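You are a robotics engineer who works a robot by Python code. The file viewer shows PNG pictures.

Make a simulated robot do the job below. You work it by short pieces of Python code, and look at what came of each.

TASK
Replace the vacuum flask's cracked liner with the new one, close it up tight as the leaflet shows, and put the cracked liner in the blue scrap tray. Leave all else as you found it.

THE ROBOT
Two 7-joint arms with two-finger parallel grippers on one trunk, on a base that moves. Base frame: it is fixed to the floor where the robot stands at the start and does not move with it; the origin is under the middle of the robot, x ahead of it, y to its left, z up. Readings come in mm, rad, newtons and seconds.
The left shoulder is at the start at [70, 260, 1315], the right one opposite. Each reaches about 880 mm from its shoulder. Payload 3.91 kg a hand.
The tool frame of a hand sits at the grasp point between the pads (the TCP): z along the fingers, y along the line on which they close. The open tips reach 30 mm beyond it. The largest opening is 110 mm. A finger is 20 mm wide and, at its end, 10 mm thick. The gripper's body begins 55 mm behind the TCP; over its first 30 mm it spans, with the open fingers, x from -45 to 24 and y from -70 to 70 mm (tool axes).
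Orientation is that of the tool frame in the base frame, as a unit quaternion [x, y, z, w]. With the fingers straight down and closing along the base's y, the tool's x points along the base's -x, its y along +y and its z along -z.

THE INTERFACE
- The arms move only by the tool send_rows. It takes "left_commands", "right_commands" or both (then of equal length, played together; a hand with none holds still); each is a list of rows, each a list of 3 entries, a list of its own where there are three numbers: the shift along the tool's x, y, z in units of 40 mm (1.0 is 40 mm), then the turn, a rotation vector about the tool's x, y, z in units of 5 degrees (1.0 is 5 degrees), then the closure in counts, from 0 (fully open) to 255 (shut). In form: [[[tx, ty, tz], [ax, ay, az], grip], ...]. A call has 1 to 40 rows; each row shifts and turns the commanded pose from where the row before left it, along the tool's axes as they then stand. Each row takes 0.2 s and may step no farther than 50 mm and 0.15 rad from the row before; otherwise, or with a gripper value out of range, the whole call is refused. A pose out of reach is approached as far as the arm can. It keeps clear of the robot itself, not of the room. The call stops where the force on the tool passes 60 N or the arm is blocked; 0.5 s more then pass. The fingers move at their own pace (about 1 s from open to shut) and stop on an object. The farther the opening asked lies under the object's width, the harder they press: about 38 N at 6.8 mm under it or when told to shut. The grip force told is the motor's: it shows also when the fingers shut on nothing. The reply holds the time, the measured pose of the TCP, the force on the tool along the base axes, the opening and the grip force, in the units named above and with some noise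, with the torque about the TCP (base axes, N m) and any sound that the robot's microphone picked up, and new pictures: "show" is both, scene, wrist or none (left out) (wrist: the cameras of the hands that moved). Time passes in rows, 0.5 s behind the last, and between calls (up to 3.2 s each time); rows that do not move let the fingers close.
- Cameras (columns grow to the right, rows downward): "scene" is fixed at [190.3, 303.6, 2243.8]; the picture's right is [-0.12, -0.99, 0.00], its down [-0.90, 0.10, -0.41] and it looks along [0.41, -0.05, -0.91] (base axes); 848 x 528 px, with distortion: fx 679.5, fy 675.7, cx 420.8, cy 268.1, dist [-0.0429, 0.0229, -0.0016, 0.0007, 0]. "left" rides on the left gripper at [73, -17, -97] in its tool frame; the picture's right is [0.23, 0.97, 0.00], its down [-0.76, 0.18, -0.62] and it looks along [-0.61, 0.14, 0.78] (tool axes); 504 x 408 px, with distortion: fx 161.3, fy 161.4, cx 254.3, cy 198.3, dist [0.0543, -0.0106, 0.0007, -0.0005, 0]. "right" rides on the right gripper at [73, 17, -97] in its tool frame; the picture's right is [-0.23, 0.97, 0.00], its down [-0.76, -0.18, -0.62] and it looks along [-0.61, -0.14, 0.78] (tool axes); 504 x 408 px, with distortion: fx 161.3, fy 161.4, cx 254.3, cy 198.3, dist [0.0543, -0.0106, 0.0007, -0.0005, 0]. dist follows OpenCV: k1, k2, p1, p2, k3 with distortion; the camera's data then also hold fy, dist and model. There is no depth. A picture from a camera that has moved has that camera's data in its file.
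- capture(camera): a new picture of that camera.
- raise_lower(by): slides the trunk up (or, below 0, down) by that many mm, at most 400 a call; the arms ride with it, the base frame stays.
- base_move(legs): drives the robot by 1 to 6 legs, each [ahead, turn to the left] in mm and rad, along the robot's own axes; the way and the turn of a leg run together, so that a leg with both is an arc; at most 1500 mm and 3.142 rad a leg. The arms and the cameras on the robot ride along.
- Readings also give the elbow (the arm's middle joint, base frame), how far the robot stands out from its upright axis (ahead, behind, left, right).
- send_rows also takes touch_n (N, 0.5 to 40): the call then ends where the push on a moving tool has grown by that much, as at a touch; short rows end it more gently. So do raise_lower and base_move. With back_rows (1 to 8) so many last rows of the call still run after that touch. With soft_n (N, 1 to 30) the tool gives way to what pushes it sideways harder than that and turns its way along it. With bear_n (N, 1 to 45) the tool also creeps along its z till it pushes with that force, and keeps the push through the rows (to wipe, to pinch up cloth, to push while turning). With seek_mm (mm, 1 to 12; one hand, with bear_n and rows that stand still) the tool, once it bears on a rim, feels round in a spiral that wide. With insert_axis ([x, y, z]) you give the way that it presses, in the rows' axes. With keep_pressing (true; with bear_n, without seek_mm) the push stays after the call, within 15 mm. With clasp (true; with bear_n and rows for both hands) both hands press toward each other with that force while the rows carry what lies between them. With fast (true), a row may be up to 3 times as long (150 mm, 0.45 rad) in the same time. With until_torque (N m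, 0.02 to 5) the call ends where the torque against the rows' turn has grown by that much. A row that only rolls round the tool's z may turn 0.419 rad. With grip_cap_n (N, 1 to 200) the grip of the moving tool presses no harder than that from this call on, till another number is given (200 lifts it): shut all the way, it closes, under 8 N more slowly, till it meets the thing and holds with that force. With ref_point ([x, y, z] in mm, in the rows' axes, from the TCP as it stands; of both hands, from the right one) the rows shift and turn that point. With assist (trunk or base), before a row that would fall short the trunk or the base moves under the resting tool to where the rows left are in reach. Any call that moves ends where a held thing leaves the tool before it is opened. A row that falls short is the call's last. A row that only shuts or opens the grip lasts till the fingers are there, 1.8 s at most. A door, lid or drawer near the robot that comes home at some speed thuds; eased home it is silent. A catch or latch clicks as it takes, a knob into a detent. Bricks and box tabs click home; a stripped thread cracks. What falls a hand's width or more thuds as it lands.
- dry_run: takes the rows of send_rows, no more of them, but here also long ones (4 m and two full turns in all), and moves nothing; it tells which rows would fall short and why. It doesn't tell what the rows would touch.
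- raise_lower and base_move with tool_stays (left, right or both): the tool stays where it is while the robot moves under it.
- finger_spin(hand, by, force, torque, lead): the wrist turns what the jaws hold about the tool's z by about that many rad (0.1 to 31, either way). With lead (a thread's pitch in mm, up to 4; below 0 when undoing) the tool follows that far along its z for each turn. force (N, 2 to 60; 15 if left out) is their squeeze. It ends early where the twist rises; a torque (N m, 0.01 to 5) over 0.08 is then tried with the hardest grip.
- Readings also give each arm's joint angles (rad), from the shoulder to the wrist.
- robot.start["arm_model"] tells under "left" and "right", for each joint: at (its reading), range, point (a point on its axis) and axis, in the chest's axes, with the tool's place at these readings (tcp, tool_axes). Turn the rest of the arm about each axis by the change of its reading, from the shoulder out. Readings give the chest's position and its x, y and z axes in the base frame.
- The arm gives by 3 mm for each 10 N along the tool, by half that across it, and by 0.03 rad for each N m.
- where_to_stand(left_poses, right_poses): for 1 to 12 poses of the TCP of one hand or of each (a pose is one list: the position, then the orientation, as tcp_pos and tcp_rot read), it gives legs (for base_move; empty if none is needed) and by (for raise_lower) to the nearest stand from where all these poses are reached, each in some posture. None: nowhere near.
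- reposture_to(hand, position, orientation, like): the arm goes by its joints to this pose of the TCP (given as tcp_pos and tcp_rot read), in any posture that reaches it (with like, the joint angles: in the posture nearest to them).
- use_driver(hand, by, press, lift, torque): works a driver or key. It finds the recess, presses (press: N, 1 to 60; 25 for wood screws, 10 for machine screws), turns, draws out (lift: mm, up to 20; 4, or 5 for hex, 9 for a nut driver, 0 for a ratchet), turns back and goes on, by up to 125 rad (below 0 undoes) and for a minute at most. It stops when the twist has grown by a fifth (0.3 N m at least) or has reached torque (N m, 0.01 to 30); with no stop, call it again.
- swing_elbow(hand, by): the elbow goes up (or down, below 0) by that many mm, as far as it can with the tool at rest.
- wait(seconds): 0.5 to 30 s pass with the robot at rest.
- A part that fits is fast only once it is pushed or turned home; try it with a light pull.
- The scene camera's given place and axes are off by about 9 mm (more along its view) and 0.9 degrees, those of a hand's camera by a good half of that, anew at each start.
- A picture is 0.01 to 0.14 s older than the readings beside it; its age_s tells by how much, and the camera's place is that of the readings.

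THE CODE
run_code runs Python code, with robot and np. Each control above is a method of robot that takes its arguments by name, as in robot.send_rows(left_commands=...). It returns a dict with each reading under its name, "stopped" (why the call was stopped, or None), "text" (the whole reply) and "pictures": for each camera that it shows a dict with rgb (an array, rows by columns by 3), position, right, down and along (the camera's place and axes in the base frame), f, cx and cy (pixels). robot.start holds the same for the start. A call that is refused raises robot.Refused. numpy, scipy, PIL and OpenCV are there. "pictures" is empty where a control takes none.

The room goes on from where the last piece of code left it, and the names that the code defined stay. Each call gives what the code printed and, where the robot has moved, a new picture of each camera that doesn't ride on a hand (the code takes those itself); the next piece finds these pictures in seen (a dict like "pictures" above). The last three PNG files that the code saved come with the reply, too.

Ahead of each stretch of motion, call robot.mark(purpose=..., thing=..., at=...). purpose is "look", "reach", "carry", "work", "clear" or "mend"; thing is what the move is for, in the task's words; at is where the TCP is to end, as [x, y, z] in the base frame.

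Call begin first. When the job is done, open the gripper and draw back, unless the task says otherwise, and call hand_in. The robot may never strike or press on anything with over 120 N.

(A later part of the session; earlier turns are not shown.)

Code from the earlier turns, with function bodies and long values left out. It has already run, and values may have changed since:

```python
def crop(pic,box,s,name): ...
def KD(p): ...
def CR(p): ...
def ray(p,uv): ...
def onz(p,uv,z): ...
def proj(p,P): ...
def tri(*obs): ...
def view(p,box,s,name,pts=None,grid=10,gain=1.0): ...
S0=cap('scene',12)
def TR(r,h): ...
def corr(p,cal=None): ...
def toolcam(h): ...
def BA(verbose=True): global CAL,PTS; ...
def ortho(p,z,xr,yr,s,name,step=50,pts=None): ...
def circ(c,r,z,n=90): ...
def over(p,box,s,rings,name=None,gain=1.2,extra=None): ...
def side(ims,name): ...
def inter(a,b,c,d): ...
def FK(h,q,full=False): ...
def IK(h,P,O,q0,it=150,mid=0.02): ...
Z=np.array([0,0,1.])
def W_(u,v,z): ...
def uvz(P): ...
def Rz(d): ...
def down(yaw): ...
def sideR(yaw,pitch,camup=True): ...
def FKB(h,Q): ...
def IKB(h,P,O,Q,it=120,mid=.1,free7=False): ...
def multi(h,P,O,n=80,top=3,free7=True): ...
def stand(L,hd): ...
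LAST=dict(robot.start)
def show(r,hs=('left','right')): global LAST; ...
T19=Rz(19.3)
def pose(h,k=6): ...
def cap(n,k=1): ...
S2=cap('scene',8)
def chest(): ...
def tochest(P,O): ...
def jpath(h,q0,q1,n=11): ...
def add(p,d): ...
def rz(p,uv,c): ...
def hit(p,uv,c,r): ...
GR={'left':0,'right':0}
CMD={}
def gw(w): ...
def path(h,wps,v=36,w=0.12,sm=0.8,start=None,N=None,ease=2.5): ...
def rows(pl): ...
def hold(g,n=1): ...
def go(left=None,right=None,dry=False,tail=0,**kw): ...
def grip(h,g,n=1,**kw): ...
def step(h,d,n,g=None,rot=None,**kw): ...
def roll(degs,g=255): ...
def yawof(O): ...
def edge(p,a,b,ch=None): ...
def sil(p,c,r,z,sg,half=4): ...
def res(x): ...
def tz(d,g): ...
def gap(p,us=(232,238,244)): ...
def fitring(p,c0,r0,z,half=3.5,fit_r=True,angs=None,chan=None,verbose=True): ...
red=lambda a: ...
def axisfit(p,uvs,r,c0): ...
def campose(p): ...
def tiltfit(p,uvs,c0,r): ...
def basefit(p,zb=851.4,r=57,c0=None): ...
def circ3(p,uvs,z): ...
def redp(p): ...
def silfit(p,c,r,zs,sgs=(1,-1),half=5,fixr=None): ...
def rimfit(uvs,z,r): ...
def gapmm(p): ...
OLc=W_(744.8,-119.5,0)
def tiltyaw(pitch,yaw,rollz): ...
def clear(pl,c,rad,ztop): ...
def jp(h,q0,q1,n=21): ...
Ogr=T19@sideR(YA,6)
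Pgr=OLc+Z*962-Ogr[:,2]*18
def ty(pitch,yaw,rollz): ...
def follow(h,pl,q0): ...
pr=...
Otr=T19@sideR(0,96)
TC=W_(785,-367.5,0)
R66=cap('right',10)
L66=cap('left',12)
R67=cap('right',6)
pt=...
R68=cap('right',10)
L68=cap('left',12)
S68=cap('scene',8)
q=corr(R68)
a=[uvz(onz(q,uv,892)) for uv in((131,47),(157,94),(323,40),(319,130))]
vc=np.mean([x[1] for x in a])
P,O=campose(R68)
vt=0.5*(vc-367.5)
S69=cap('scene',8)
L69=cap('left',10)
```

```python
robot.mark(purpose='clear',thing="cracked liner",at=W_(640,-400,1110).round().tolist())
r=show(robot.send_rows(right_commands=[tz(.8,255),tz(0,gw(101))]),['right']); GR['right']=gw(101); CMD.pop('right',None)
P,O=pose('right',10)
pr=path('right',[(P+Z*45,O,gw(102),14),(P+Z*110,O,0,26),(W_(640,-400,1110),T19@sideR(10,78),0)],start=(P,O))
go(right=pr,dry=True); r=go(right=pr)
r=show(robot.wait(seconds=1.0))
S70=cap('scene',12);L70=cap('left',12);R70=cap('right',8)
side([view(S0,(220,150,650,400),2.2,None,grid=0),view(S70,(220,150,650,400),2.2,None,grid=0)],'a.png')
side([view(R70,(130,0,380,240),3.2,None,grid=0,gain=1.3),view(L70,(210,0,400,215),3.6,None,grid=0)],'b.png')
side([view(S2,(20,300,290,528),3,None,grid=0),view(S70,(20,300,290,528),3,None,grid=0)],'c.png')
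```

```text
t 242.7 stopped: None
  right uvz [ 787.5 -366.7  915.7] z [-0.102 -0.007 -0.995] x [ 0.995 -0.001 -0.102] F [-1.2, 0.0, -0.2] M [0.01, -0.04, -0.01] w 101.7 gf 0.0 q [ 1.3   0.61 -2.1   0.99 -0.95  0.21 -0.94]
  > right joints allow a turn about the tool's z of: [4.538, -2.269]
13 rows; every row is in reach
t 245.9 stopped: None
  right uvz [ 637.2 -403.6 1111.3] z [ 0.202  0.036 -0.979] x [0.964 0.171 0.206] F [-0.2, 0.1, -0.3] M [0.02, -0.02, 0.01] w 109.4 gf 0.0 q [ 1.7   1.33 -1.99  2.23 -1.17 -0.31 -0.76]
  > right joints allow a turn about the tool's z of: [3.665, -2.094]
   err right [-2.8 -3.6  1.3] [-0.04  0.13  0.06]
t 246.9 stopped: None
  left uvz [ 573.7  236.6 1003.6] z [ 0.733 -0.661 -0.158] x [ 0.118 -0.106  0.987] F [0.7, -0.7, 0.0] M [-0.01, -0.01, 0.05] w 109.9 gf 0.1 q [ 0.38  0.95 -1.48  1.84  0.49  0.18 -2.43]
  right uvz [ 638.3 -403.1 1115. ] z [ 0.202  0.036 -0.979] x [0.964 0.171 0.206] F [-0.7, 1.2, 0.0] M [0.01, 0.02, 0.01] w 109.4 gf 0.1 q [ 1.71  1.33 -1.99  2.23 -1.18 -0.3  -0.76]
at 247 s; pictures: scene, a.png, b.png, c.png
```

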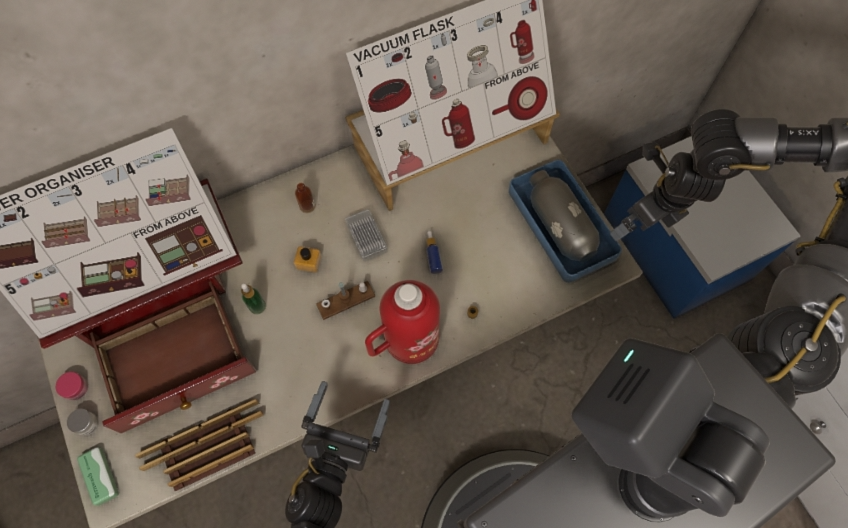

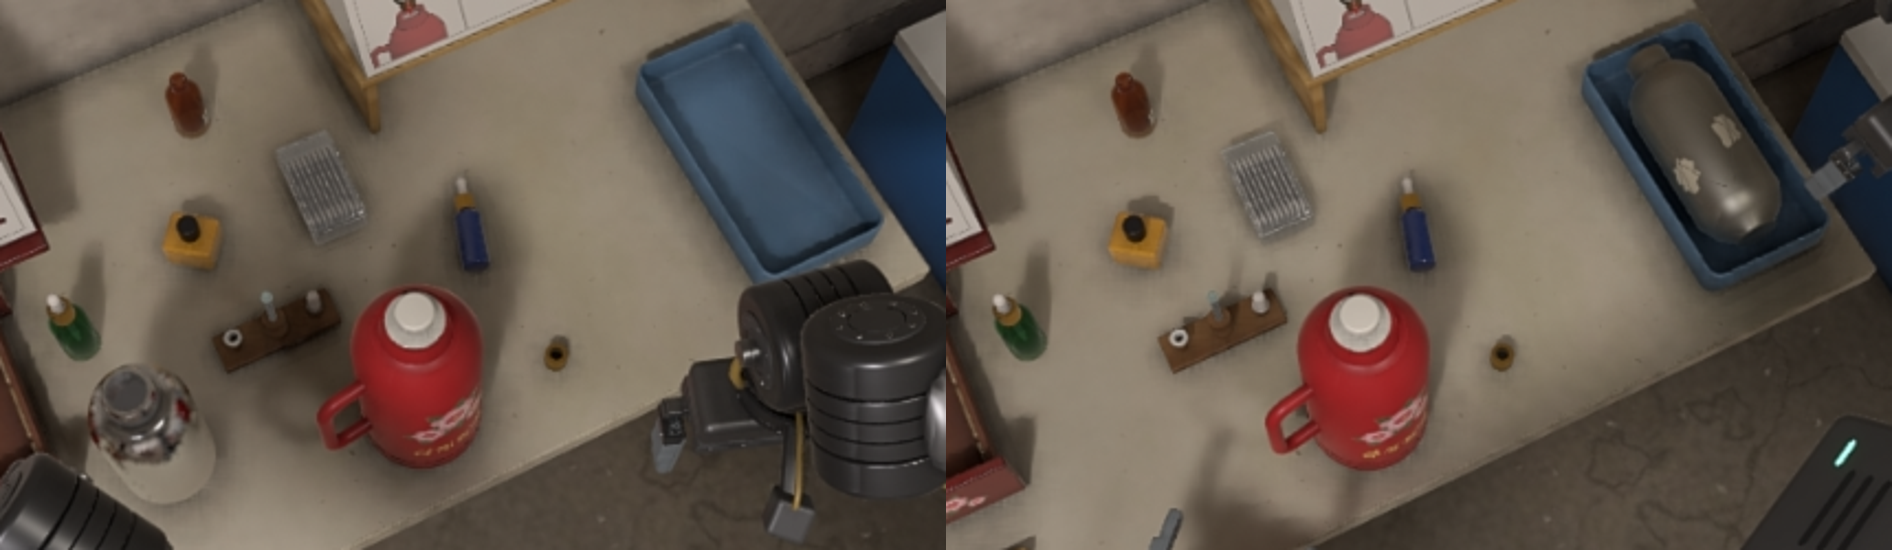

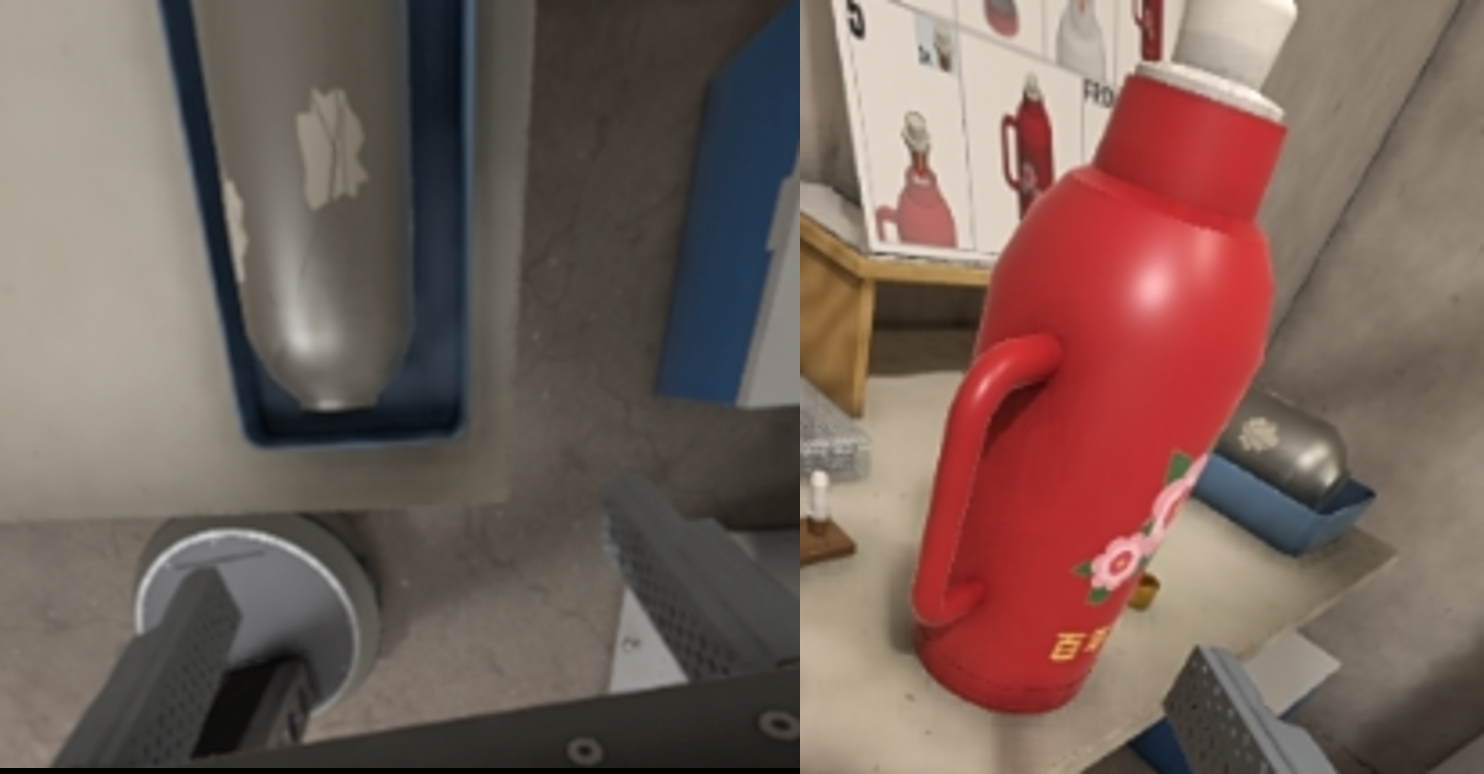

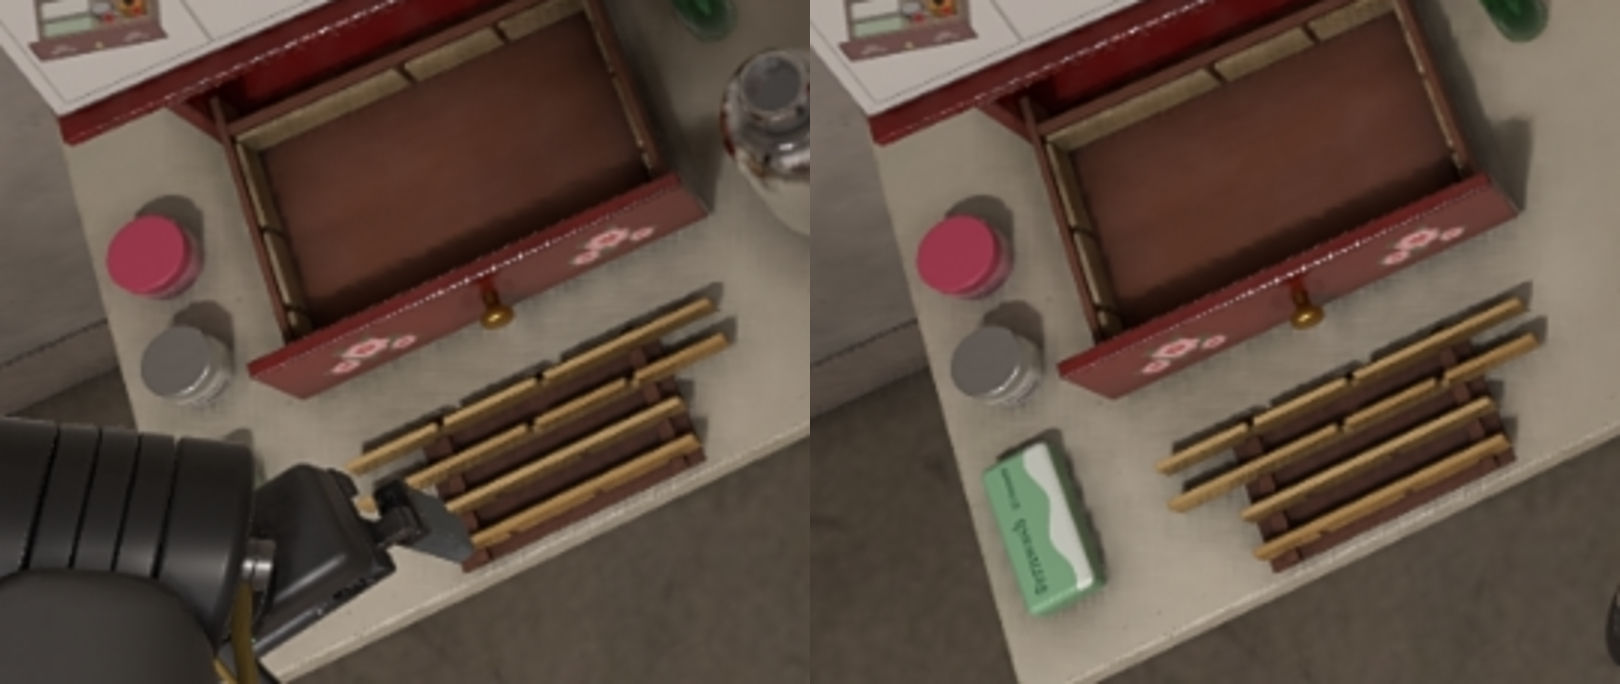

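Request:
hand_in()

```text
Handed in.
```

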